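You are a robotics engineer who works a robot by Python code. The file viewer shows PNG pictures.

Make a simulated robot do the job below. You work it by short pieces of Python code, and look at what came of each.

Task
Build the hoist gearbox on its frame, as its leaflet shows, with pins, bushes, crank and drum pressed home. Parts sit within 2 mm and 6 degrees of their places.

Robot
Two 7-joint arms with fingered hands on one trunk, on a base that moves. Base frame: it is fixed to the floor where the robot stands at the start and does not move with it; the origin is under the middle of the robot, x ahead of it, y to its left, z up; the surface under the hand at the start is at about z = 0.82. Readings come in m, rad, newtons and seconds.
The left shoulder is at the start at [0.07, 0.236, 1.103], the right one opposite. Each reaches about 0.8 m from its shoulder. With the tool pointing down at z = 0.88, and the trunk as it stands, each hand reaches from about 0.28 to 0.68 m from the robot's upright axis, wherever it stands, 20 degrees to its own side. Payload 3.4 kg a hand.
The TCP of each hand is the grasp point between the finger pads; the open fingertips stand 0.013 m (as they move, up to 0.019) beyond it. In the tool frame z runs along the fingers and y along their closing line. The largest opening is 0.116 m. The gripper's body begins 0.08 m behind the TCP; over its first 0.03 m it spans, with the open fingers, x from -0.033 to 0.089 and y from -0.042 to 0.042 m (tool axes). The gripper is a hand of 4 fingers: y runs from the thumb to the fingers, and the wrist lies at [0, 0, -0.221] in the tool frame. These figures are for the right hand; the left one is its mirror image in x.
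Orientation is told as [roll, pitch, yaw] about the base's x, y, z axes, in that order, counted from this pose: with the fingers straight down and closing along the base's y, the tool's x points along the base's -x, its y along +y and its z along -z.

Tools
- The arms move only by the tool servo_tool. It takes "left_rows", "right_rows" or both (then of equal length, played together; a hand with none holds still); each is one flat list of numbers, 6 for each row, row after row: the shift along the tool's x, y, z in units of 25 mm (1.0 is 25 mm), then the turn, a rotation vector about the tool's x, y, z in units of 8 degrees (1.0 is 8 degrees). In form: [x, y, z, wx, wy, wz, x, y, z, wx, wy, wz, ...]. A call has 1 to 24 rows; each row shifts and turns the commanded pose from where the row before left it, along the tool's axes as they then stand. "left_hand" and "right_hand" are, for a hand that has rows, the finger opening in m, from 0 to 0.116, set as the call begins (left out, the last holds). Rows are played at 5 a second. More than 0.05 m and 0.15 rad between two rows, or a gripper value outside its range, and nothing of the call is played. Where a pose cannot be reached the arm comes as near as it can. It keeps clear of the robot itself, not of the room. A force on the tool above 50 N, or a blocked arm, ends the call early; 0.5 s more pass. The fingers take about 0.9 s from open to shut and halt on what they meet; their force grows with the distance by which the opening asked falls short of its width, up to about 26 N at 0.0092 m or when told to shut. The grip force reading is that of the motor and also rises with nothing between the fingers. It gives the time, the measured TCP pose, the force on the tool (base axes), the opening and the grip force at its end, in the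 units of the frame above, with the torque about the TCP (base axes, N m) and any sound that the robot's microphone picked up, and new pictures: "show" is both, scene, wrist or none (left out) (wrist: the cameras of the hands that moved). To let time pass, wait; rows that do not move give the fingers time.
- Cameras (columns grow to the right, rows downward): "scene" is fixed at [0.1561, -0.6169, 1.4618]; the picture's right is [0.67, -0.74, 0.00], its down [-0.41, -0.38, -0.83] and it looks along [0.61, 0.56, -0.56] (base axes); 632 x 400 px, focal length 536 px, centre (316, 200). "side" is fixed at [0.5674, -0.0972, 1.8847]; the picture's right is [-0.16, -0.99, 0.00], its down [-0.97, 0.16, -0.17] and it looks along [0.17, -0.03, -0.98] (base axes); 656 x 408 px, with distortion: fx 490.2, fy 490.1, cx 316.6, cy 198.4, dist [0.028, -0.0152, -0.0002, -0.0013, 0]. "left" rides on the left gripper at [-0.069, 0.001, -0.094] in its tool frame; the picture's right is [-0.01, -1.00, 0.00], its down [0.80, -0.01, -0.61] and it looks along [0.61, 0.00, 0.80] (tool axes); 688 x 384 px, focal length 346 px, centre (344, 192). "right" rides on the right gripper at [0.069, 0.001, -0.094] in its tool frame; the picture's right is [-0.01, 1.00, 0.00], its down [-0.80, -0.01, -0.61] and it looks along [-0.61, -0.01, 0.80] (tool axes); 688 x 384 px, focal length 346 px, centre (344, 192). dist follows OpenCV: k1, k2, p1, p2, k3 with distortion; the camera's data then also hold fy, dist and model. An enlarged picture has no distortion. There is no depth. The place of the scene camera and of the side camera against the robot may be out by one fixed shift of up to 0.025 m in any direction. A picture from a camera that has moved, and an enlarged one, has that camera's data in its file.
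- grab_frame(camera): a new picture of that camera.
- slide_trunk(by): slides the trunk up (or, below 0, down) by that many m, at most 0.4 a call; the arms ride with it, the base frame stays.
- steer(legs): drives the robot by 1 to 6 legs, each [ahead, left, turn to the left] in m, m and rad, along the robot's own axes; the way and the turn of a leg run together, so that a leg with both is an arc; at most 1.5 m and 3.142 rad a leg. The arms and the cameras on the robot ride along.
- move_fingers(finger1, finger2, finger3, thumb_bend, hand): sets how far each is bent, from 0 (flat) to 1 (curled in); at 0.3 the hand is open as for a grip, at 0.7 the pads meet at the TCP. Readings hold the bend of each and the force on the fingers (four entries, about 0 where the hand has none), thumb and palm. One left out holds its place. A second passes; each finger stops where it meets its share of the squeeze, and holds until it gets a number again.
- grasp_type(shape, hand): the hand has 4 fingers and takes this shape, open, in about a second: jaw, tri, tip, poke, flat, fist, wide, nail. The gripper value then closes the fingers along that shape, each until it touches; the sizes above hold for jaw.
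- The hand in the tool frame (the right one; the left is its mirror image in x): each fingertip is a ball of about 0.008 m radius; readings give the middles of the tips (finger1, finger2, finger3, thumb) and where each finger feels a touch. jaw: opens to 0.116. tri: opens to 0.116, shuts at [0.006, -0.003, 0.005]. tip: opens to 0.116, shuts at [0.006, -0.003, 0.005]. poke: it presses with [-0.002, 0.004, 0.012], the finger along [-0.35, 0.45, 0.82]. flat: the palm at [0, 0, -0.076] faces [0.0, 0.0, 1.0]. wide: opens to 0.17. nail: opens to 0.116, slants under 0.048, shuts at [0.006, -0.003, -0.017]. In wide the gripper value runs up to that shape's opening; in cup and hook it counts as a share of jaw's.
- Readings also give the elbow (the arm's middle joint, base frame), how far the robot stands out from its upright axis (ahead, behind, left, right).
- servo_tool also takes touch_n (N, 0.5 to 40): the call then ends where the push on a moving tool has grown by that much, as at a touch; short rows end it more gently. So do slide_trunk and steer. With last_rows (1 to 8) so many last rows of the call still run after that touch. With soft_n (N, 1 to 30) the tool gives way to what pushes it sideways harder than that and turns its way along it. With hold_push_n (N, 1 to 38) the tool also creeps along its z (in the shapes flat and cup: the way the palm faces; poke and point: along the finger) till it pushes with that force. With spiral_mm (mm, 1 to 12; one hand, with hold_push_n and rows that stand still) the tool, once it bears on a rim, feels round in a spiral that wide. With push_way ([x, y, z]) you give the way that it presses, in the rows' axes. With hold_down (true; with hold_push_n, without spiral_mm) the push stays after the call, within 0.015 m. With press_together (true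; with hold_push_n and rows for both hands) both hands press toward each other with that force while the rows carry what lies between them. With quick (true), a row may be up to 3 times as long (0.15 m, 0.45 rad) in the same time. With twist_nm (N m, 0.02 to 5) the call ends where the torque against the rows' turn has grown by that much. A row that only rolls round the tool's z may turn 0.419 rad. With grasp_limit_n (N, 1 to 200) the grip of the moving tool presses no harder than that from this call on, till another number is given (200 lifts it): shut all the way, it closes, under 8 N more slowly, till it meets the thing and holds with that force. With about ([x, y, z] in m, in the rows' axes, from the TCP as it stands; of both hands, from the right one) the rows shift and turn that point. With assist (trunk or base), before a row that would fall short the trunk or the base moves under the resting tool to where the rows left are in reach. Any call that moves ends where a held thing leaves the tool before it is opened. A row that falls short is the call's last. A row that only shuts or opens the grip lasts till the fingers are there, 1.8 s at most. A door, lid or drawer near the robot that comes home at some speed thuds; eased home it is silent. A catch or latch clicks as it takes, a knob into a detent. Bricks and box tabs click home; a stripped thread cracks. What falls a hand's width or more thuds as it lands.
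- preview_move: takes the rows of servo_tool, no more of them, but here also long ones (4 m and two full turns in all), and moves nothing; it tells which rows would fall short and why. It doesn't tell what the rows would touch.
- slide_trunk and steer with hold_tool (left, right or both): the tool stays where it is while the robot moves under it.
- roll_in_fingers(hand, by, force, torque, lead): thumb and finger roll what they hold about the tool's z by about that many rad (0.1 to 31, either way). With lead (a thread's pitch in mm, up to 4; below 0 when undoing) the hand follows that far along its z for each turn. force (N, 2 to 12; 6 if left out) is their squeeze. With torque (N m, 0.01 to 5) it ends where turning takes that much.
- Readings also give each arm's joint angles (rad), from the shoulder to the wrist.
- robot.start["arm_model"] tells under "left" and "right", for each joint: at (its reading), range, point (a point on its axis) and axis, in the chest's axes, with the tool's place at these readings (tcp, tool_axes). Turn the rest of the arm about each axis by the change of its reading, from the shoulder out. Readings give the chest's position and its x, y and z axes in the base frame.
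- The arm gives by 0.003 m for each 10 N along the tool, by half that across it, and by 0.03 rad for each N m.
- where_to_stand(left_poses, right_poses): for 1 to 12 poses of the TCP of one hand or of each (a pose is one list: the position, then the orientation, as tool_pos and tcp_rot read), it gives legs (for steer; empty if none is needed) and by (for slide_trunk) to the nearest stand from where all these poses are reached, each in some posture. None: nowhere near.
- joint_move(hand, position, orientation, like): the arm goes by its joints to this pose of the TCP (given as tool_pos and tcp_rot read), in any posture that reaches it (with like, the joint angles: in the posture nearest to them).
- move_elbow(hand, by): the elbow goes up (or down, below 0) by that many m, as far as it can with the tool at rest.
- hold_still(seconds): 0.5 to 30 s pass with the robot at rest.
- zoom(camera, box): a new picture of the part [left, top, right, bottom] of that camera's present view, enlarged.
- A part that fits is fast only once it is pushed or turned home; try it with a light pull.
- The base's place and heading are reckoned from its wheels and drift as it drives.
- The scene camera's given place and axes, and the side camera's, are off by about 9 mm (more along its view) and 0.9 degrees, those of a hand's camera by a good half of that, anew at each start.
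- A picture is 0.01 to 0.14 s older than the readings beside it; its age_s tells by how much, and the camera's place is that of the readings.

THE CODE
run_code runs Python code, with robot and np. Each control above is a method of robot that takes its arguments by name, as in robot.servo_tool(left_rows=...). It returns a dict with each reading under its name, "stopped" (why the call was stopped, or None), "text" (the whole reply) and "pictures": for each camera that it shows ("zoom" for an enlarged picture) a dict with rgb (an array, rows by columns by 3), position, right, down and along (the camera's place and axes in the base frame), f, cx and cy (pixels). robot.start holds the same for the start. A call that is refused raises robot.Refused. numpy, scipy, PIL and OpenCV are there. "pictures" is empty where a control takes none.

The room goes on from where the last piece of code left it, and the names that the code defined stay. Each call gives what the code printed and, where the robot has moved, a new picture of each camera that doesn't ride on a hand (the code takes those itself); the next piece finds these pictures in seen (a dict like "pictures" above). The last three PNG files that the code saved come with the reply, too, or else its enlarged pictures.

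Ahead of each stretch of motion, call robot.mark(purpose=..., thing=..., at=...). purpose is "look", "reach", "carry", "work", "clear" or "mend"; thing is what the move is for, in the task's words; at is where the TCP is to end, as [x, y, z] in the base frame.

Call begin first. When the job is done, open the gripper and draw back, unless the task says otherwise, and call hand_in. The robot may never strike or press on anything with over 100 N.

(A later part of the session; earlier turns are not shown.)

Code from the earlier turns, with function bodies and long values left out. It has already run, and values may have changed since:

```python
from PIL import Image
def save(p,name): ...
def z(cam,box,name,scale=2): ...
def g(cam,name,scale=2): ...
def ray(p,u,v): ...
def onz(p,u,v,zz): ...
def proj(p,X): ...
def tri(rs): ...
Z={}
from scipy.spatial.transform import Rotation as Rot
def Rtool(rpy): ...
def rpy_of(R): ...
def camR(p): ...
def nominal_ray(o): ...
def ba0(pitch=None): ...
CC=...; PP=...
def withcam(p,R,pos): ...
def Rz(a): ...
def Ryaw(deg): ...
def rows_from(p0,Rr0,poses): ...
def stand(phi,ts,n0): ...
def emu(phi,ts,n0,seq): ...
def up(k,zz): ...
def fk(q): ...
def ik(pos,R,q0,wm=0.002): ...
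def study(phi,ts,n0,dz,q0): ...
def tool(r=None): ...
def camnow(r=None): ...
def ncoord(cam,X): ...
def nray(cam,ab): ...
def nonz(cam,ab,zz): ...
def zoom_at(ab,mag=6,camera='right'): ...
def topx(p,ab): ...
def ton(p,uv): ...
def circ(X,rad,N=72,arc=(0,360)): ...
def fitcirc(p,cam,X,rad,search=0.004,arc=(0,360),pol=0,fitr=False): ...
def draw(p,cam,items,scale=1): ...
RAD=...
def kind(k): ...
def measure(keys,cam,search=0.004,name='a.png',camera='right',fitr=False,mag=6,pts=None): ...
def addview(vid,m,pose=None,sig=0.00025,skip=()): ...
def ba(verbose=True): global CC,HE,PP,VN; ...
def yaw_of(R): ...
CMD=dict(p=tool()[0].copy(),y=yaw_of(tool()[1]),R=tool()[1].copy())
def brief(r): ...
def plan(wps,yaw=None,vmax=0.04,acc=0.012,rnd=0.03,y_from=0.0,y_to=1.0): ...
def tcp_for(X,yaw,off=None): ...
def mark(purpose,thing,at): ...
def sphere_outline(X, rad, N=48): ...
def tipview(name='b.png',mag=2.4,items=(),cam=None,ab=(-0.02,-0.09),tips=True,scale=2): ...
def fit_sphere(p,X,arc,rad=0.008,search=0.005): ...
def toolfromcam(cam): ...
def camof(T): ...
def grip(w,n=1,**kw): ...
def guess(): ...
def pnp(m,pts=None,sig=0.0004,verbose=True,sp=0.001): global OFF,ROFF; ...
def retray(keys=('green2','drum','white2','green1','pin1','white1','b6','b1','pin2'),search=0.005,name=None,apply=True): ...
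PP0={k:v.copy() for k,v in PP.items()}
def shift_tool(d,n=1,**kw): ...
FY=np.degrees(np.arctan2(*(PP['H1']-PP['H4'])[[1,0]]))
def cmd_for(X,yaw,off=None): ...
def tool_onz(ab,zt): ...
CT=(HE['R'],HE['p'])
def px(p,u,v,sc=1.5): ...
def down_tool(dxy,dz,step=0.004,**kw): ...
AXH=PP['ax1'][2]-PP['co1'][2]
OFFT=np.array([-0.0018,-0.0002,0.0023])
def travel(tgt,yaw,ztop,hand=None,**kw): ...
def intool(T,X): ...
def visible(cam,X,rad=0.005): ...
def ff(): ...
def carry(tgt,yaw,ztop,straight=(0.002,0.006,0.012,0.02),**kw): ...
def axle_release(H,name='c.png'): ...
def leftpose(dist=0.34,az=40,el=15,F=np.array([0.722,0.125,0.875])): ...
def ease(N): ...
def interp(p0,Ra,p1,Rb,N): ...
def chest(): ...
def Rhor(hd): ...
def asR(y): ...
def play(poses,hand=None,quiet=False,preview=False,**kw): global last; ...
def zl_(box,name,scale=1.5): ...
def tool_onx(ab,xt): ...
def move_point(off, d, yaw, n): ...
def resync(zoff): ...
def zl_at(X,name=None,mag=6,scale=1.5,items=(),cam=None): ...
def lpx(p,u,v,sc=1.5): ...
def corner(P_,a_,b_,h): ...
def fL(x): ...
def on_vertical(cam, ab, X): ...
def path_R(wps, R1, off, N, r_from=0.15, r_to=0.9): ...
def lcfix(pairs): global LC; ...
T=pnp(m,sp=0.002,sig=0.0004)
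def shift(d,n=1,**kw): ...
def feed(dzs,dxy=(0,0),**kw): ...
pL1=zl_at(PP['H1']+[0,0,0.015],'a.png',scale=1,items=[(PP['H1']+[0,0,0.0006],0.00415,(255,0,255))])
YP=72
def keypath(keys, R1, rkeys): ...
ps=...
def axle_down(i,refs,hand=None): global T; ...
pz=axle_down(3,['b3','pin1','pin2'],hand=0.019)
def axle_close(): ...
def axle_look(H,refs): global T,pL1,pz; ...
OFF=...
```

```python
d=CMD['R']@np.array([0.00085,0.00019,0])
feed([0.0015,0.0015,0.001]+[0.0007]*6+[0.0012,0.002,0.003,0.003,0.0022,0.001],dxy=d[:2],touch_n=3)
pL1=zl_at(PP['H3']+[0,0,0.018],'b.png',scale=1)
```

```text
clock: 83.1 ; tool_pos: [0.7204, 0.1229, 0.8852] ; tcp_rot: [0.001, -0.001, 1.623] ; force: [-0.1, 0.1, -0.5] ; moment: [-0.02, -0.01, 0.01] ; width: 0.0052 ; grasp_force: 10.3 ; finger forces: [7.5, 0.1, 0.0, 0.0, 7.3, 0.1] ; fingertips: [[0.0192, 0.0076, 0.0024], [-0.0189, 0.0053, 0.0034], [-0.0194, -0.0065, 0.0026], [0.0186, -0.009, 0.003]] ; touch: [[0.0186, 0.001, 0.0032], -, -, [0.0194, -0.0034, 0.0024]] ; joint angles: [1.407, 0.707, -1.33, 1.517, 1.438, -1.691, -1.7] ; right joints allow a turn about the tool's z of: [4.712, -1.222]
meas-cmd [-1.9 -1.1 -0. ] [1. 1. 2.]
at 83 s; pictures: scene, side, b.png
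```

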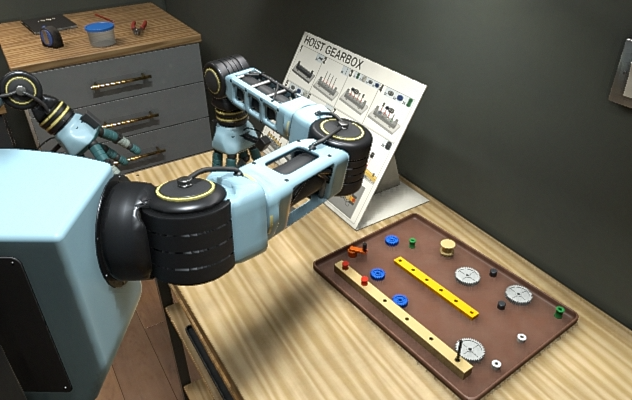

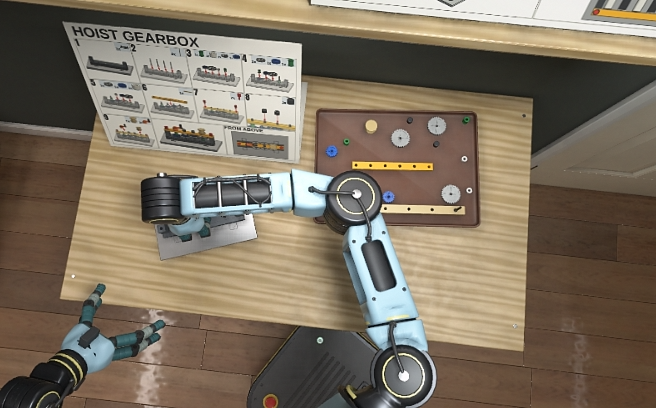

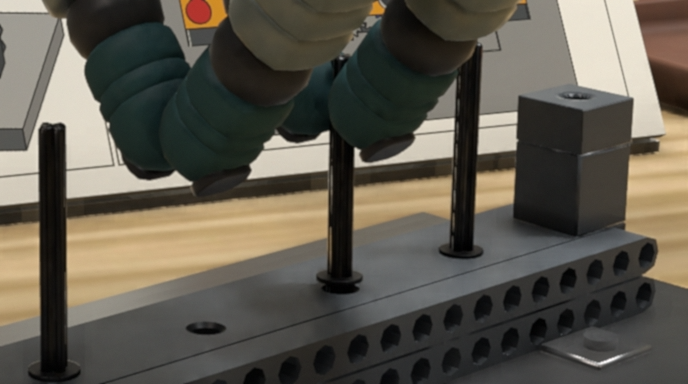

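```python
mark('clear','axle 3',CMD['p']+[0,0,0.03]); grip(0.017,n=1,quiet=True)
OFFF=OFF.copy(); OFF=np.array([-0.0025,-0.0002,-0.0007]); YP=45
mark('reach','axle 4',tcp_for(PP['ax4']-[0,0,0.008],YP))
travel(cmd_for(PP['ax4']+[0,0,0.014],YP),YP,0.935,y_from=0.12)
g('right','c.png',1.2); zl_at(PP['H3']+[0,0,0.018],'b.png',scale=1)
```

```text
meas-cmd [-1.7 -1.2 -0.2] [1. 1. 2.]
clock: 89.5 ; tool_pos: [0.6656, -0.4026, 0.898] ; tcp_rot: [0.002, 0.002, 0.786] ; force: [-0.5, 0.9, -0.2] ; moment: [-0.02, -0.03, 0.01] ; width: 0.0177 ; grasp_force: 0.1 ; finger forces: [0.0, 0.0, 0.0, 0.0, 0.0, 0.0] ; fingertips: [[0.0198, 0.0172, 0.0039], [-0.0191, 0.0167, 0.0044], [-0.0192, -0.0155, 0.006], [0.0182, -0.0157, 0.004]] ; joint angles: [1.475, 2.477, -1.492, 2.11, 1.646, -1.548, -2.014] ; right joints allow a turn about the tool's z of: [5.061, -0.873]
meas-cmd [-1.3 -1.2 -1.2] [-0.  3.  1.]
at 89 s; pictures: scene, side, c.png, b.png
```

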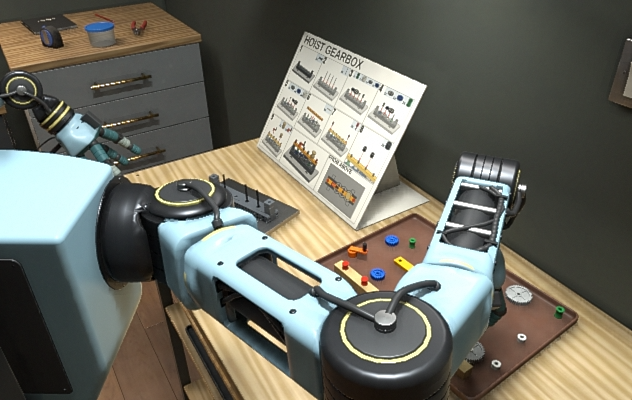

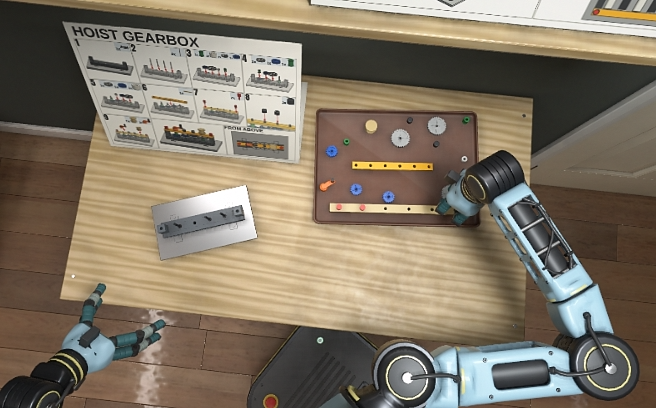

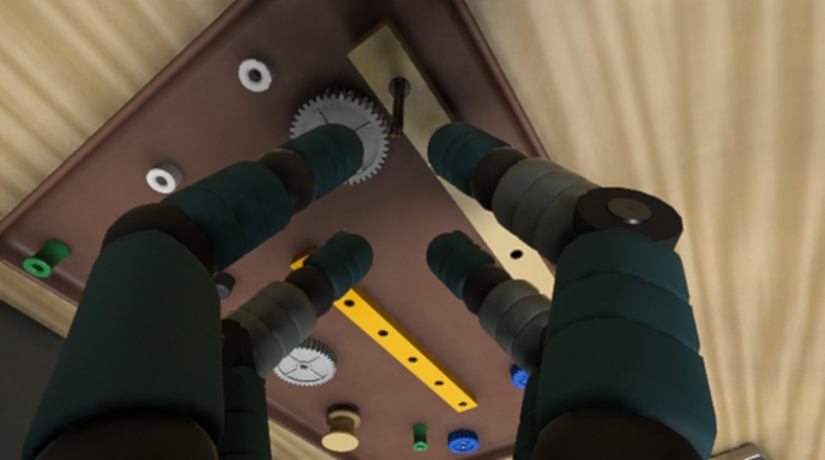

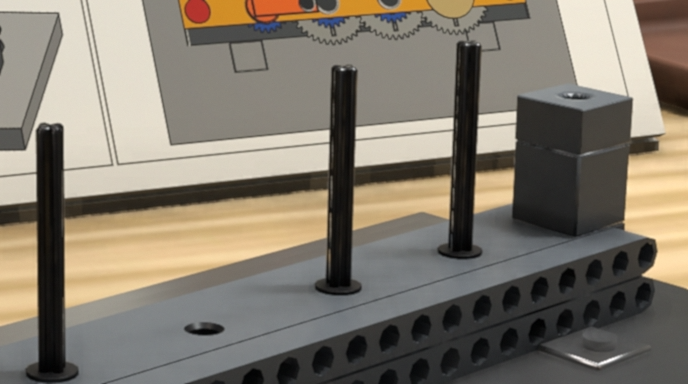

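```python
pz=axle_down(4,['b5','b3','white2','green2','drum'])
```

```text
b5 [0.51 0.71] r 3.30 sc 11.9 | b3 [0.55 1.11] r 3.30 sc 11.5 | white2 [0.66 0.02] r 6.20 sc 10.2 | green2 [1.57 0.43] r 6.14 sc 7.3 | drum [1.89 2.32] r 13.00 sc 8.3 | co4 [-0.01  0.61] r 4.15 sc 7.8 | 
pnp corr [-0.42  0.46 -0.26 -0.4   0.74 -2.53] OFF [-2.53 -0.07 -1.11] res [-0.7  1.1  0.2  0.6  0.6 -0.6  0.   0.4 -0.4 -1.9]
collar moved [-0.34  0.63  0.03]
move [  0.11   0.33 -21.16]
clock: 90.7 ; tool_pos: [0.665, -0.4013, 0.8776] ; tcp_rot: [0.002, 0.002, 0.786] ; force: [0.1, 0.3, 0.1] ; moment: [0.04, 0.0, 0.02] ; width: 0.0177 ; grasp_force: 0.0 ; finger forces: [0.0, 0.1, 0.0, 0.1, 0.1, 0.0] ; fingertips: [[0.0198, 0.0172, 0.0039], [-0.0191, 0.0167, 0.0044], [-0.0192, -0.0155, 0.006], [0.0182, -0.0157, 0.004]] ; joint angles: [1.471, 2.473, -1.56, 2.114, 1.611, -1.487, -2.011] ; right joints allow a turn about the tool's z of: [5.061, -0.873]
meas-cmd [-2.  -0.2 -0.4] [-0.  3.  1.]
collar in tool [19.29 -0.31 36.66] 7.8816229175426775
at 91 s; pictures: scene, side, a.png, b.png
```

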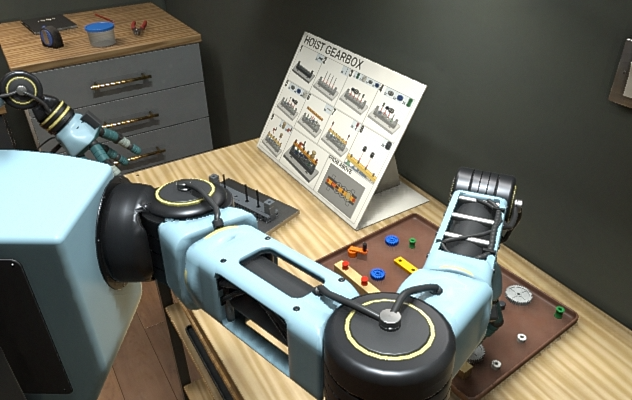

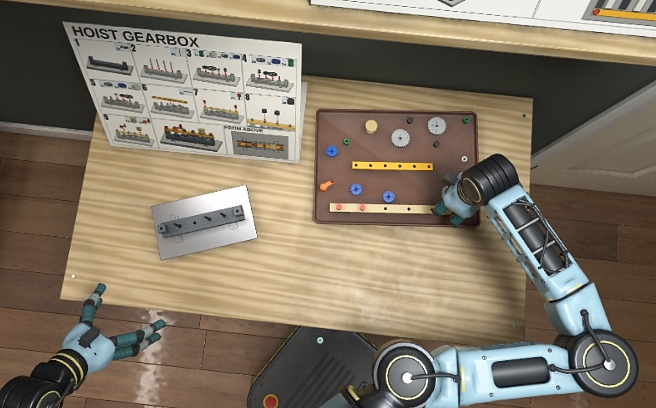

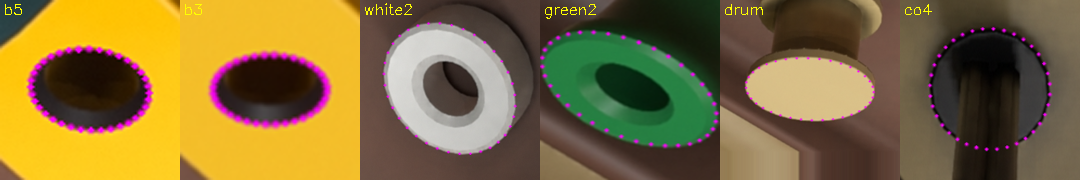

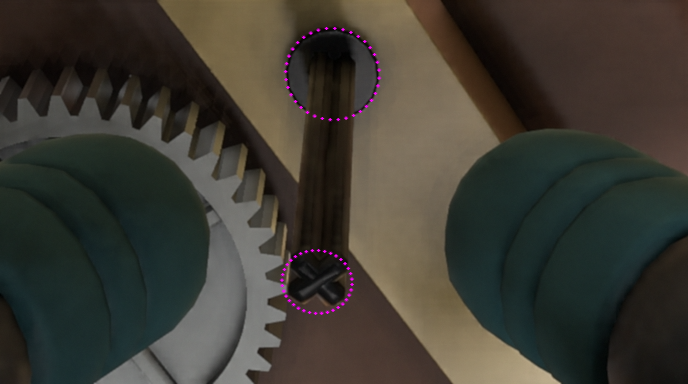

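```python
if axle_close():
    OFF=OFFF.copy(); YQ=FY-50; mark('carry','axle 4',tcp_for(PP['H2']+[0,0,0.033],YQ))
    carry(cmd_for(PP['H2']+[0,0,0.0535],YQ,np.array([0.0187,-0.0005,0.005])),YQ,0.962)
    C,ht=axle_look('H2',[])
```

```text
meas-cmd [-1.9 -0.1 -0.4] [-0.  3.  1.]
clock: 92.7 ; tool_pos: [0.6651, -0.4012, 0.8776] ; tcp_rot: [0.002, 0.002, 0.786] ; force: [-0.6, 0.1, -0.3] ; mean force: [0.1, -0.01, -0.01] ; moment: [0.01, -0.01, 0.0] ; width: 0.0045 ; grasp_force: 9.9 ; finger forces: [7.9, 0.0, 0.0, 0.1, 7.9, 0.1] ; fingertips: [[0.0186, 0.0071, 0.0043], [-0.019, 0.0062, 0.0036], [-0.019, -0.0048, 0.0035], [0.0187, -0.0076, 0.0036]] ; touch: [[0.0187, 0.0022, 0.0039], -, -, [0.0189, -0.0033, 0.0041]] ; joint angles: [1.471, 2.475, -1.56, 2.115, 1.611, -1.487, -2.011] ; right joints allow a turn about the tool's z of: [5.061, -0.873]
meas-cmd [-1.9 -0.1 -0.4] [-0.  3.  1.]
clock: 98.5 ; tool_pos: [0.7342, 0.1502, 0.9049] ; tcp_rot: [0.001, 0.003, 0.747] ; force: [-0.1, 0.6, -0.7] ; moment: [0.02, 0.0, 0.02] ; width: 0.0043 ; grasp_force: 10.0 ; finger forces: [7.8, 0.0, 0.1, 0.1, 7.8, 0.0] ; fingertips: [[0.0186, 0.0071, 0.0043], [-0.019, 0.0062, 0.0036], [-0.019, -0.0048, 0.0035], [0.0187, -0.0076, 0.0036]] ; touch: [[0.0192, 0.0022, 0.0032], -, -, [0.019, -0.0039, 0.0044]] ; joint angles: [1.452, 0.585, -1.304, 1.332, 1.426, -1.74, -0.892] ; right joints allow a turn about the tool's z of: [4.014, -2.094]
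meas-cmd [-1.4 -0.1 -0.5] [-1.  3. -2.]
H2 [-1.86 -0.62] r 3.35 sc 8.0 | 
pnp corr [ 1.9   0.64  0.47  0.04 -0.11  0.01] OFF [0.8  0.55 0.44] res [-0.   0.1]
collar [18.86 -0.82 36.8 ] 7.332232299901771 hole [20.24  0.14 58.79]
at 99 s; pictures: scene, side, a.png, b.png
```

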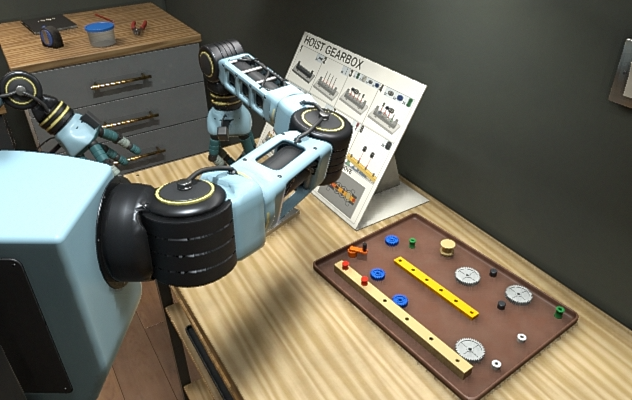

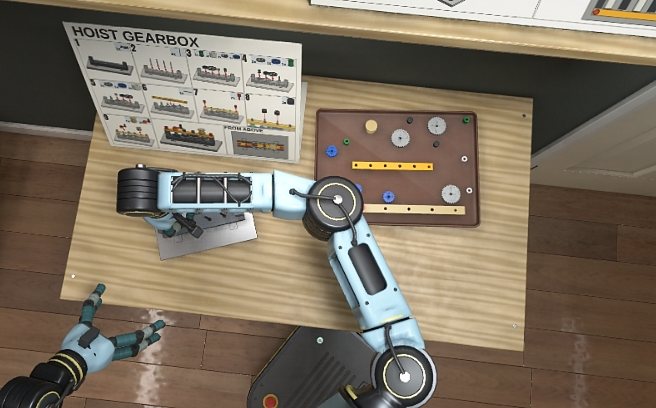

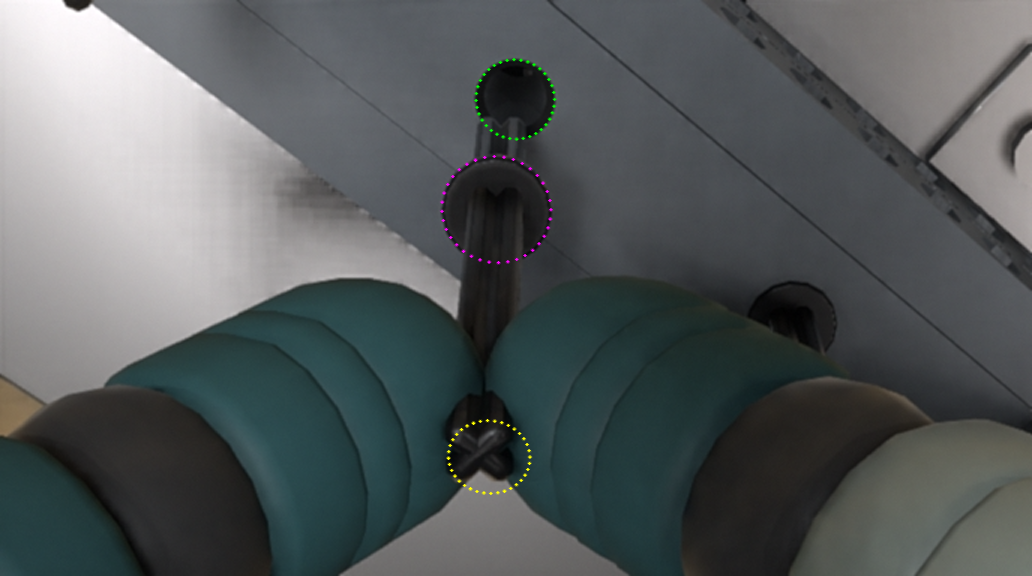

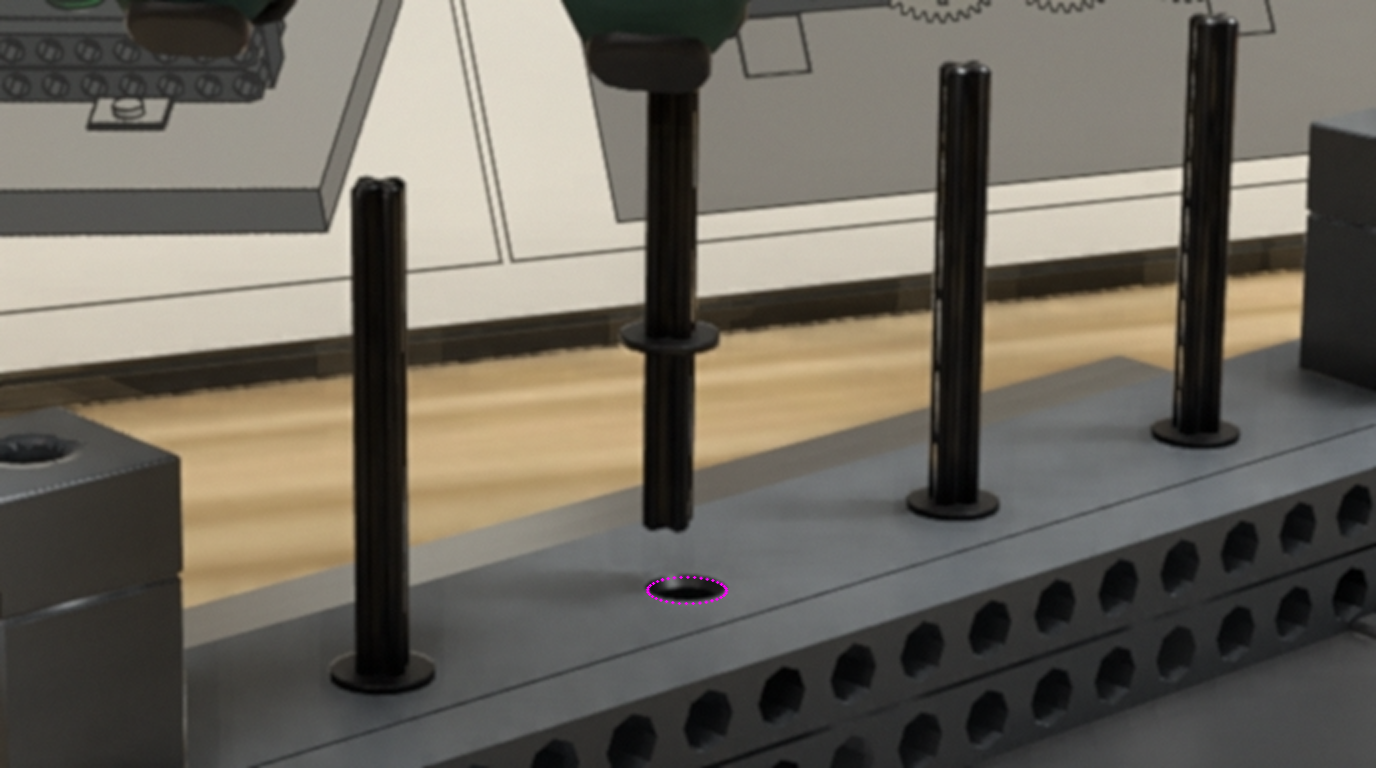

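```python
d=CMD['R']@np.array([0.0016,0.00108,0])
feed([0.001,0.0013,0.001]+[0.0007]*6+[0.0012,0.002,0.003,0.003,0.0028,0.001],dxy=d[:2],touch_n=3)
pL1=zl_at(PP['H2']+[0,0,0.018],'b.png',scale=1)
```

```text
clock: 101.8 ; tool_pos: [0.7331, 0.1488, 0.8849] ; tcp_rot: [0.001, 0.003, 0.747] ; force: [0.2, -0.4, -0.2] ; moment: [0.0, 0.0, -0.03] ; width: 0.0037 ; grasp_force: 9.6 ; finger forces: [7.8, 0.0, 0.1, 0.0, 7.7, 0.1] ; fingertips: [[0.0186, 0.0071, 0.0043], [-0.019, 0.0062, 0.0036], [-0.019, -0.0048, 0.0035], [0.0187, -0.0076, 0.0036]] ; touch: [[0.0193, 0.002, 0.0033], -, -, [0.0196, -0.003, 0.0042]] ; joint angles: [1.414, 0.593, -1.312, 1.347, 1.405, -1.707, -0.887] ; right joints allow a turn about the tool's z of: [3.84, -2.094]
meas-cmd [-0.6 -1.2 -0. ] [-1.  3. -2.]
at 102 s; pictures: scene, side, b.png
```

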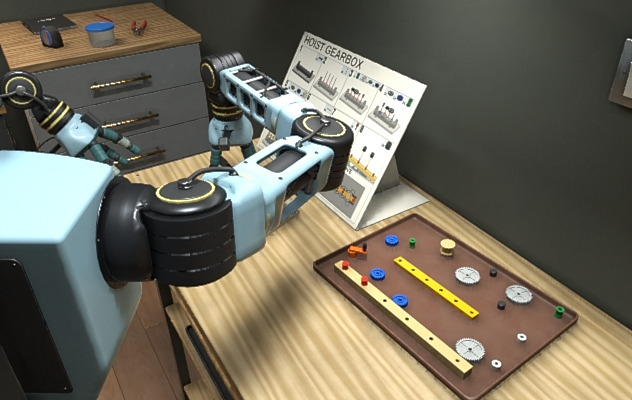

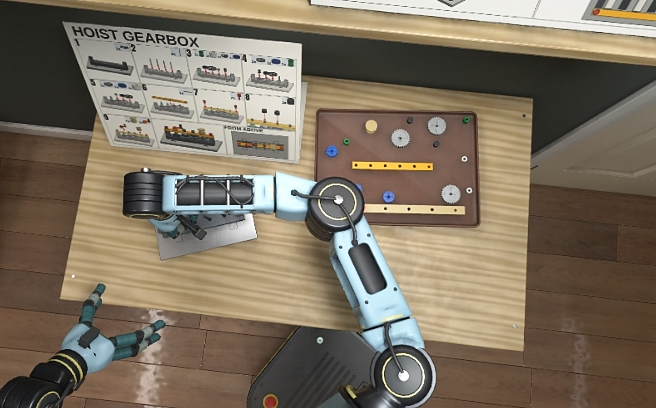

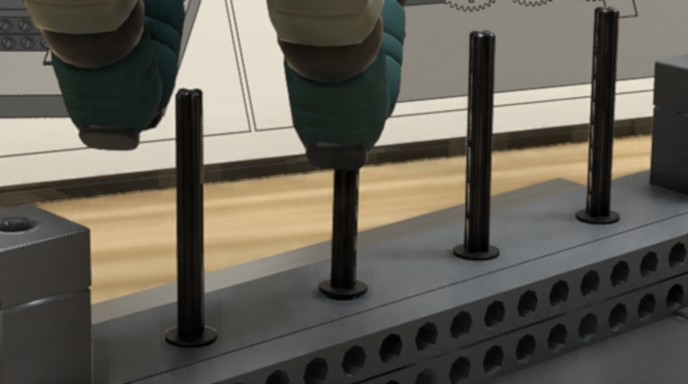

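```python
pT=z('side',[305,100,490,235],'a.png')
SC=CC['side']
def spx(p,u,v,zz,sc=2): return nonz(SC,px(p,u,v,sc),zz)
for nme,uv,xt in (('dist L',(462,297),.019),('dist R',(850,295),.019),('mid R',(1050,400),.019),('mid L',(255,420),.019)):
    print(nme,(tool_onx(((uv[0]/2-344)/345.9,(uv[1]/2-192)/345.9),xt)*1e3).round(1))
```

```text
dist L [ 19.  -28.5  -8.8]
dist R [19.  28.4 -9.6]
mid R [ 19.   47.  -34.7]
mid L [ 19.  -45.2 -36.7]
at 102 s; pictures: a.png
```

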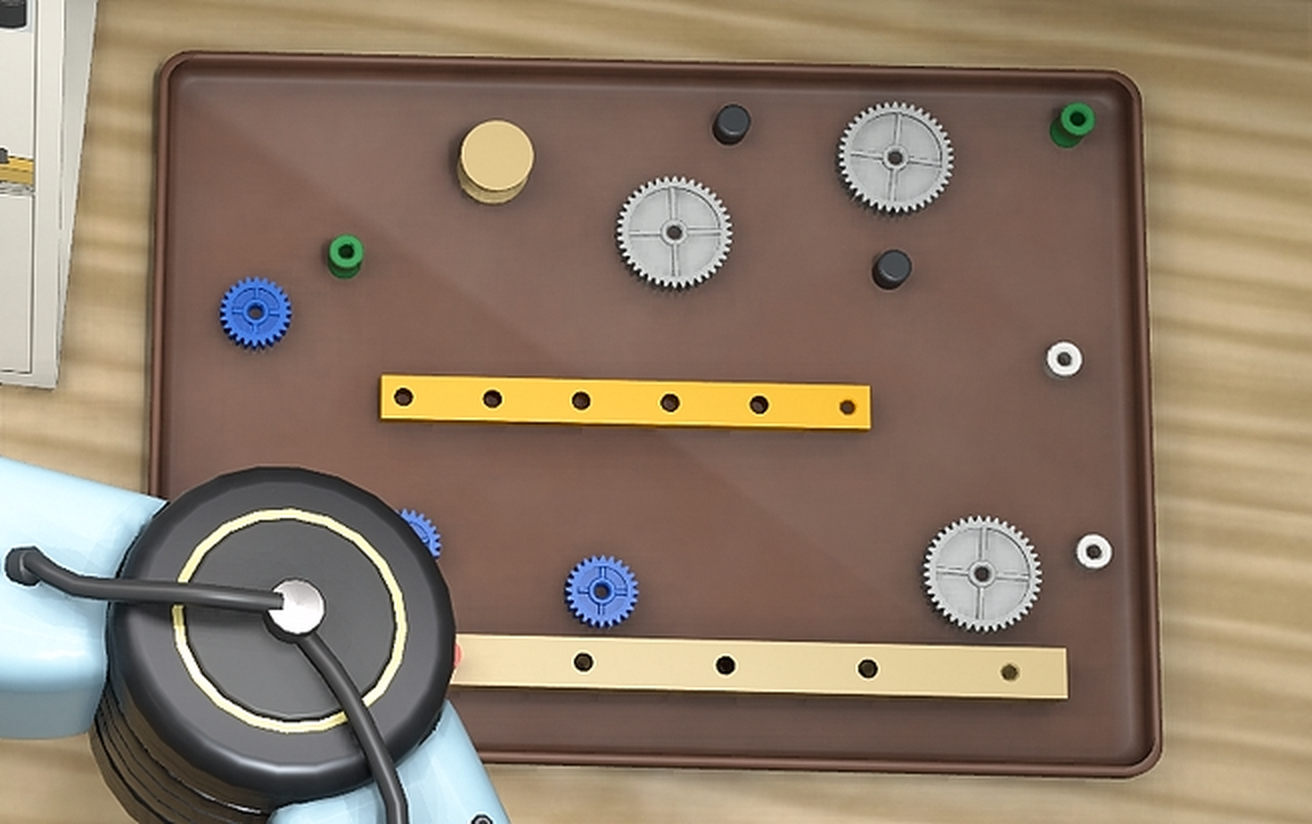

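```python
ZT=0.8230  # tray floor
rimz=0.833
RIM=[(spx(pT,200,57,rimz),spx(pT,1100,76,rimz)),(spx(pT,1135,110,rimz),spx(pT,1156,740,rimz)),(spx(pT,163,90,rimz),spx(pT,154,480,rimz)),(spx(pT,500,757,rimz),spx(pT,1120,772,rimz))]
RIM=[(a_-(b_-a_)*0.5,b_+(b_-a_)*0.8) for a_,b_ in RIM]
rk=(spx(pT,1068,673,0.839),); ur=(PP['pin1']-PP['co4'])*[1,1,0]; ur/=np.linalg.norm(ur)
hub=nonz(SC,px(Z['sE'],256,294,2),0.8345)+(PP['knob']-PP0['knob']); PP['hub']=hub; print('hub',hub,PP['knob'],np.linalg.norm((PP['knob']-hub)[:2]))
PR=dict(blue=0.013,big=0.021,green=0.0062,white=0.0062,bush=0.0062,drum=0.013,pin=0.006)
ONTRAY={'blue1','blue2','blue3','big1','big2','big3','green1','green2','white1','white2','bushA','bushB','drum','pin1','pin2','beam','crank'}
def d_cyl(Q,c_,r_,top): 
    h=np.maximum(np.linalg.norm(Q[:,:2]-c_[:2],axis=1)-r_,0); v=np.maximum(Q[:,2]-top,0); return np.hypot(h,v)
def d_box(Q,a_,b_,hw,top):
    u=(b_-a_)[:2]; L=np.linalg.norm(u); u=u/L; q=Q[:,:2]-a_[:2]; s_=q@u; w=np.abs(q@[-u[1],u[0]])
    return np.sqrt(np.maximum(np.maximum(-s_,s_-L),0)**2+np.maximum(w-hw,0)**2+np.maximum(Q[:,2]-top,0)**2)
def finger_pts(wf,wr):
    Q=[];r_=[]
    for x,w in ((0.019,wf),(-0.019,wr)):
        y=w/2+0.008; a_=np.array([y,0.005]); b_=np.array([y+0.010-0.1*(y-0.019),-0.009]); c_=np.array([0.046+0.55*(y-0.019),-0.036])
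        for sg in (1,-1):
            for q,rr in [(a_+(b_-a_)*k,0.0082) for k in (0,.5,1)]+[(b_+(c_-b_)*k,0.009+0.003*k) for k in (.33,.66,1)]+[(a_+[0.003,0.005],0.004)]:
                Q.append([x,sg*q[0],q[1]]); r_.append(rr)
    return np.array(Q),np.array(r_)
def tray_clear(k,yaw,off,zball,widths):
    best=(1,None); R=Ryaw(yaw); X=np.array([PP[k][0],PP[k][1],zball])
    for wf,wr in widths:
        Q,rr=finger_pts(wf,wr); Q=X+(Q-off)@R.T; ds={}
        for j in ONTRAY-{k,'beam','crank'}: ds[j]=d_cyl(Q,PP[j],PR[kind(j)],PP[j][2])
        if 'beam' in ONTRAY and k!='beam': u=(PP['b6']-PP['b1'])/20; ds['beam']=d_box(Q,PP['b1']-u,PP['b6']+u,0.008,0.8315)
        if 'crank' in ONTRAY:
            if k!='hub': ds['hub']=d_cyl(Q,PP['hub'],0.0085,0.839); ds['arm']=d_box(Q,PP['hub'],PP['knob'],0.005,0.839)
            ds['knob']=d_cyl(Q,PP['knob'],0.005,0.856)
        ds['rack']=d_box(Q,rk[0],rk[0]+ur*0.29,0.009,0.839)
        for i,(a_,b_) in enumerate(RIM): ds['rim%d'%i]=np.minimum(d_box(Q,a_,b_,0.004,0.835),d_box(Q,a_,b_,0.008,0.825))
        for j,dv in ds.items():
            v=(dv-rr).min()
            if v<best[0]: best=(v,j)
    return best
def scan(k,off,zball,widths):
    out=[(y,)+tray_clear(k,y,np.array(off),zball,widths) for y in range(-180,130,10)]
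    print(k,off[0],' '.join('%d:%.0f'%(y,v*1e3) for y,v,j in out if v>0.001))
FRONT=np.array([0.019,0,0.005]); MID=np.array([0,0,0.005])
for k in ('green1','green2'): scan(k,FRONT,ZT+0.010,[(0.021,0.021),(0.011,0.005)])
for k in ('white1','white2','bushA','bushB'): scan(k,FRONT,ZT+0.0088,[(0.02,0.02),(0.011,0.005)])
for k in ('blue1','blue2','blue3'): scan(k,FRONT,ZT+0.0088,[(0.034,0.034),(0.025,0.018)])
for k in ('big1','big2','big3'): scan(k,MID,ZT+0.0088,[(0.036,0.036),(0.026,0.026)]); scan(k,FRONT,ZT+0.0088,[(0.05,0.05),(0.041,0.034)])
```

```text
hub [ 0.7519676 -0.1457547  0.8345   ] [ 0.75963215 -0.16638218  0.85546886] 0.022005421053746047
green1 0.019 -130:1 -80:3 -70:6 -60:4 -50:1 -10:1 0:1 50:2
green2 0.019 
white1 0.019 40:2 50:5 60:7 70:10 80:11 90:9 100:6 110:4
white2 0.019 -110:2 -100:4
bushA 0.019 -160:4 -150:3
bushB 0.019 -20:1 -10:3
blue1 0.019 
blue2 0.019 -20:5 -10:9 0:4
blue3 0.019 -130:3 -70:1
big1 0.0 -180:4 -140:5 -130:10 -120:6 -110:2 -80:3 -70:7 -60:5 -50:5 -40:8 -30:13 -20:8 -10:5 0:4 40:5 50:10 60:6 70:2 100:3 110:7 120:5
big1 0.019 -180:4 -110:3 -100:3 -30:2 70:3 80:7 90:1
big2 0.0 
big2 0.019 
big3 0.0 
big3 0.019 -20:1
at 102 s; pictures: none, as the robot has not moved
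```

```python
def Rgrip(yaw,tilt=0):
    # tilt>0 lifts the rear pair (-x), tilt<0 lifts the front pair
    return Ryaw(yaw)@Rot.from_euler('y',-np.radians(tilt)).as_matrix()
print((Rgrip(0,20)@np.array([-0.038,0,0])).round(4))
def tray_clear(k,R,off,zball,widths):
    best=(1,None); X=np.array([PP[k][0],PP[k][1],zball])
    for wf,wr in widths:
        Q,rr=finger_pts(*((wf,wr) if off[0]>=0 else (wr,wf))); Q=X+(Q-off)@R.T; ds={}
        for j in ONTRAY-{k,'beam','crank'}: ds[j]=d_cyl(Q,PP[j],PR[kind(j)],PP[j][2])
        if 'beam' in ONTRAY and k!='beam': u=(PP['b6']-PP['b1'])/20; ds['beam']=d_box(Q,PP['b1']-u,PP['b6']+u,0.008,0.8315)
        if 'crank' in ONTRAY:
            if k!='hub': ds['hub']=d_cyl(Q,PP['hub'],0.0085,0.839); ds['arm']=d_box(Q,PP['hub'],PP['knob'],0.005,0.839)
            ds['knob']=d_cyl(Q,PP['knob'],0.005,0.856)
        ds['rack']=d_box(Q,rk[0],rk[0]+ur*0.29,0.009,0.839)
        for i,(a_,b_) in enumerate(RIM): ds['rim%d'%i]=np.minimum(d_box(Q,a_,b_,0.004,0.835),d_box(Q,a_,b_,0.008,0.825))
        for j,dv in ds.items():
            v=(dv-rr).min()
            if v<best[0]: best=(v,j)
    return best
def scan(k,off,zball,widths,tilt=0,thr=0.001):
    out=[(y,)+tray_clear(k,Rgrip(y,tilt),np.array(off),zball,widths) for y in range(-180,180,10)]
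    b_=max(out,key=lambda o:o[1])
    print(k,off[0],tilt,' '.join('%d:%.0f'%(y,v*1e3) for y,v,j in out if v>thr) or 'best %d %.1f %s'%(b_[0],b_[1]*1e3,b_[2]))
WS=dict(green=[(0.020,0.020),(0.011,0.005)],white=[(0.019,0.019),(0.011,0.005)],bush=[(0.019,0.019),(0.011,0.005)],blue=[(0.033,0.033),(0.025,0.018)],big=[(0.049,0.049),(0.041,0.034)])
sav=set(ONTRAY)
for k in ('green1','white2','big1','blue2','big3','blue3','green2','white1','big2','blue1','beam','bushA','bushB'):
    if k!='beam':
        for tilt in (0,20): scan(k,FRONT,ZT+(0.011 if 'green' in k else 0.0088),WS[kind(k)],tilt)
        if 'big' in k: scan(k,MID,ZT+0.0088,[(0.035,0.035),(0.026,0.026)])
    ONTRAY.discard(k)
ONTRAY=sav
```

```text
[0.0357 0.     0.013 ]
green1 0.019 0 -130:2 -80:3 -70:6 -60:4 -50:1 -10:2 0:2 40:1 50:3
green1 0.019 20 -180:2 -140:1 -130:3 -120:5 -110:4 -100:3 -90:3 -80:6 -70:8 -60:6 -50:4 -40:3 -30:4 -20:6 -10:4 0:2 40:1 50:3 60:6 70:7 80:7 90:7 100:7 110:7 120:7 130:7 140:7 150:7 160:7 170:4
white2 0.019 0 -110:2 -100:4 -90:1
white2 0.019 20 -110:3 -100:5 -90:2 70:2 80:5 90:1
big1 0.019 0 -180:4 -110:4 -100:3 -30:2 70:4 80:7 90:1 150:1 160:5 170:9
big1 0.019 20 -180:9 -170:8 -160:6 -150:3 -110:5 -100:6 -90:3 -80:2 -70:2 -60:4 -50:4 -40:2 -30:4 -20:5 -10:2 0:2 30:4 40:2 70:2 80:7 90:4 120:3 130:6 140:7 150:4 160:2 170:4
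big1 0.0 0 -180:4 -140:5 -130:11 -120:7 -110:2 -80:3 -70:7 -60:5 -50:5 -40:8 -30:14 -20:8 -10:5 0:4 40:5 50:11 60:7 70:2 100:3 110:7 120:5 130:5 140:8 150:14 160:8 170:5
blue2 0.019 0 -20:6 -10:9 0:4
blue2 0.019 20 -20:2 -10:6
big3 0.019 0 -30:1 -20:6 -10:8 0:10 10:6
big3 0.019 20 -30:6 -20:10 -10:9 0:7 10:2
big3 0.0 0 best -10 -0.6 rack
blue3 0.019 0 -150:1 -130:3 -120:7 -110:2 -80:4 -70:8 -60:4 -50:1
blue3 0.019 20 -140:3 -130:6 -120:11 -110:10 -100:7 -90:6 -80:8 -70:6 -60:2 30:1 40:2 50:2 60:2 70:1 80:1 90:1 100:2 110:2 120:1 130:1
green2 0.019 0 best 140 -5.1 rim1
green2 0.019 20 best -160 -4.6 rim1
white1 0.019 0 40:2 50:5 60:7 70:10 80:12 90:9 100:7 110:4 120:1
white1 0.019 20 -140:2 -130:1 -120:1 -110:2 -100:2 -90:1 -80:1 -70:1 -60:1 50:3 60:6 70:10 80:12 90:8 100:5 110:2
big2 0.019 0 160:6 170:8
big2 0.019 20 -180:6 -170:3 -40:2 -30:1 -20:1 -10:1 0:1 10:2 150:5 160:9 170:10
big2 0.0 0 best -10 -0.3 rim0
blue1 0.019 0 best 50 -0.7 rack
blue1 0.019 20 -20:5 -10:6 0:1
bushA 0.019 0 -180:38 -170:34 -160:32 -150:30 -140:30 -130:31 -120:32 -110:31 -100:30 -90:25 -80:22 -70:19 -60:18 -50:17 -40:17 -30:17 -20:18 -10:20 0:18 10:17 20:17 30:17 40:18 50:20 60:21 70:20 80:21 90:23 100:28 110:34 120:34 130:34 140:36 150:39 160:43 170:42
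bushA 0.019 20 -180:44 -170:42 -160:37 -150:34 -140:31 -130:29 -120:29 -110:29 -100:30 -90:32 -80:32 -70:28 -60:26 -50:24 -40:23 -30:24 -20:25 -10:27 0:25 10:23 20:24 30:24 40:26 50:28 60:27 70:27 80:29 90:29 100:29 110:30 120:32 130:33 140:32 150:32 160:35 170:39
bushB 0.019 0 -180:3 -20:2 -10:3 150:1 160:3 170:5
bushB 0.019 20 -180:2 -20:3 -10:5 0:3 160:3 170:5
at 102 s; pictures: none, as the robot has not moved
```

```python
CMD['t']=0.0
def plan2(wps,yaw=None,tilt=None,off=np.zeros(3),pre=(),vmax=0.04,acc=0.012,rnd=0.025,y_from=0.05,y_to=0.92):
    # tool point 'off' follows the waypoints (command frame); returns poses
    X0=CMD['p']+CMD['R']@off; y0,t0=CMD['y'],CMD['t']; y1=y0 if yaw is None else yaw; t1=t0 if tilt is None else tilt
    out=[(CMD['p']+[0,0,dz],CMD['R'],y0,t0) for dz in pre]
    if len(pre): X0=X0+[0,0,pre[-1]]
    pts=[X0]
    for w in wps:
        if np.linalg.norm(np.array(w)-pts[-1])>1e-4: pts.append(np.array(w,float))
    dense=[pts[0]]
    for i in range(1,len(pts)-1):
        a_,b_,c_=pts[i-1],pts[i],pts[i+1]; rr=min(rnd,0.6*np.linalg.norm(b_-a_) if i==1 else 0.5*np.linalg.norm(b_-a_),0.5*np.linalg.norm(c_-b_))
        u=b_+(a_-b_)/np.linalg.norm(a_-b_)*rr; w=b_+(c_-b_)/np.linalg.norm(c_-b_)*rr
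        dense+=[(1-k)**2*u+2*k*(1-k)*b_+k*k*w for k in np.linspace(0,1,12)]
    dense=np.array(dense+[pts[-1]]); sl=np.concatenate([[0],np.cumsum(np.linalg.norm(np.diff(dense,axis=0),axis=1)+1e-12)]); L=sl[-1]
    ang=np.hypot(y1-y0,t1-t0)
    for N in range(1,90):
        w=np.array([min(vmax,acc*(i+1+(1 if len(pre) else 0)),acc*(N-i)) for i in range(N)])
        if w.sum()<L: continue
        f=np.cumsum(w)/w.sum(); fy=np.clip((f-y_from)/(y_to-y_from),0,1)
        if np.abs(np.diff(np.concatenate([[0],fy]))).max()*ang<=8.3: break
    for k,k2 in zip(f,fy):
        y=y0+(y1-y0)*k2; t_=t0+(t1-t0)*k2; R=Rgrip(y,t_); out.append((np.array([np.interp(k*L,sl,dense[:,j]) for j in range(3)])-R@off,R,y,t_))
    return out
def run(ps,**kw):
    r=play([(q,R) for q,R,_,_ in ps],**kw)
    if not kw.get('preview'): CMD['y'],CMD['t']=ps[-1][2],ps[-1][3]
    return r
def hold(w=None,n=1,**kw): return run([(CMD['p'],CMD['R'],CMD['y'],CMD['t'])]*n,hand=w,**kw)
grip=hold
def feed(dzs,dxy=(0,0),**kw):
    p0=CMD['p'].copy(); return run([(p0+np.array([dxy[0],dxy[1],-dz]),CMD['R'],CMD['y'],CMD['t']) for dz in np.cumsum(dzs)],**kw)
def pv(seq):
    ps=[]; y0=CMD['y']
    for X,y,t_,off in seq:
        for k in range(1,int(abs(y-y0)//100)+1): ps.append((ps[-1][0] if ps else CMD['p'],Rgrip(y0+np.sign(y-y0)*100*k,0)))
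        R=Rgrip(y,t_); ps.append((np.array(X)-R@off,R)); y0=y
    print(robot.preview_move(right_rows=rows_from(CMD['p'],CMD['R'],ps))['text'].split('\n')[0])
def at(k,zz): return np.array([PP[k][0],PP[k][1],zz])
hi=(at('H2',0.93),CMD['y'],0,FRONT)
pv([hi,(at('green1',0.90),90,20,FRONT),(at('green1',0.833),90,20,FRONT),(at('H4',0.92),93,20,FRONT),(at('H4',0.858),93,20,FRONT),(at('white2',0.90),80,20,FRONT),(at('white2',0.831),80,20,FRONT)])
pv([hi,(at('white2',0.90),-100,0,FRONT),(at('white2',0.831),-100,0,FRONT)])
pv([hi,(at('white1',0.90),80,0,FRONT),(at('white1',0.831),80,0,FRONT),(at('big3',0.90),-10,0,FRONT),(at('big3',0.831),-10,0,FRONT),(at('green2',0.90),-20,0,FRONT),(at('green2',0.838),-20,0,FRONT)])
cp,cR=chest()
for k,y,t_ in (('white2',80,20),('white2',-100,0),('white1',80,0),('white1',80,20),('big3',-10,0),('big3',-10,20),('blue1',-10,20),('blue2',-10,20),('green2',-160,0),('green2',140-360,0),('big2',170-360,0)):
    R=Rgrip(y,t_); q,e=ik(cR.T@(at(k,0.832)-R@FRONT-cp),cR.T@R,np.array([1.4,2.3,-1.5,2,1.6,-1.5,np.clip(-1.3-np.radians(y),-2.9,2.9)])); print(k,y,t_,q.round(2),round(e,4))
```

```text
every row is in reach
every row is in reach
every row is in reach
white2 80 20 [ 1.96  2.48 -1.73  1.7   1.63 -1.65 -3.  ] 0.0003
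white2 -100 0 [ 1.    2.38 -1.61  1.82  1.9  -1.06  0.22] 0.0
white1 80 0 [ 1.3   2.12 -1.6   1.61  1.71 -1.31 -2.79] 0.0
white1 80 20 [ 2.09  2.24 -1.81  1.43  1.57 -1.66 -3.  ] 0.0074
big3 -10 0 [ 1.08  2.3  -1.55  1.9   1.78 -1.14 -1.13] 0.0
big3 -10 20 [ 0.76  2.53 -1.57  2.2   1.62 -0.51 -0.93] 0.0
blue1 -10 20 [ 0.83  1.99 -1.17  2.31  1.21 -1.09 -0.15] 0.0
blue2 -10 20 [ 1.09  2.24 -1.48  2.39  1.21 -1.01 -0.36] 0.0
green2 -160 0 [ 1.04  1.87 -1.45  1.1   1.89 -1.3   1.13] 0.0
green2 -220 0 [ 0.89  1.87 -1.35  1.16  1.93 -1.26  2.23] 0.0
big2 -190 0 [ 0.89  1.9  -1.3   1.37  1.86 -1.25  1.91] 0.0
at 102 s; pictures: scene, side
```

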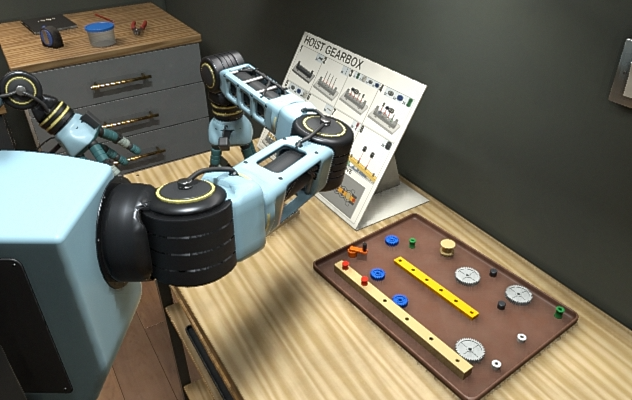

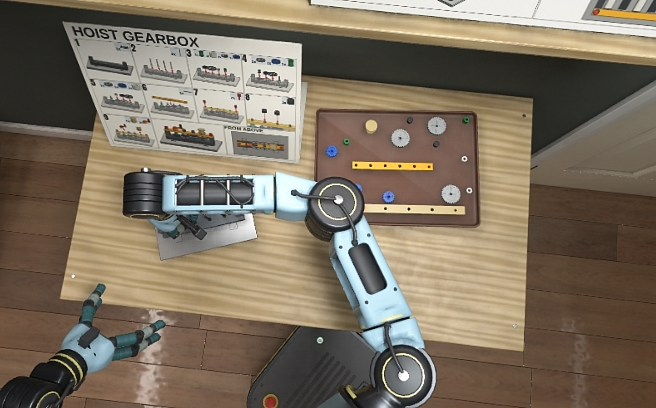

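```python
def approach(k,yaw,tilt,w,off=FRONT,zpre=0.02,ztop=0.915,thing=None,**kw):
    global OFF
    OFF=OFFT.copy(); X=PP[k]+[0,0,zpre]-OFF; X0=CMD['p']+CMD['R']@off
    mark('reach',thing or k,PP[k]-Rgrip(yaw,tilt)@off)
    return run(plan2([[X0[0],X0[1],max(ztop,X0[2]+0.004)],[X[0],X[1],max(min(ztop,0.90),X[2]+0.004)],X],yaw,tilt,off,y_from=kw.pop('y_from',0.14),**kw),hand=w,quiet=True)
OFFT=np.array([-0.0018,-0.0002,-0.0005])
mark('clear','axle 4',CMD['p']+[0,0,0.03]); hold(0.02,quiet=True)
approach('green1',90,20,None,thing='green spacer',ztop=0.92)
ROFF=tool()[1]@CMD['R'].T
g('right','c.png',1.2); zl_at(PP['H2']+[0,0,0.018],'b.png',scale=1)
cam=camof(guess()); m=measure(['green1','b1','knob','blue3'],cam,search=0.004)
```

```text
meas-cmd [-0.5 -1.2 -0. ] [-1.  3. -2.]
meas-cmd [-1.1 -2.7 -1.4] [-3.  3. -5.]
green1 [-0.39  3.51] r 6.14 sc 5.2 | b1 [-0.84  3.4 ] r 3.30 sc 10.4 | knob [2.62 2.33] r 3.90 sc 2.4 | blue3 [4.24 3.86] r 3.50 sc 3.3 |
at 106 s; pictures: scene, side, c.png, b.png, a.png
```

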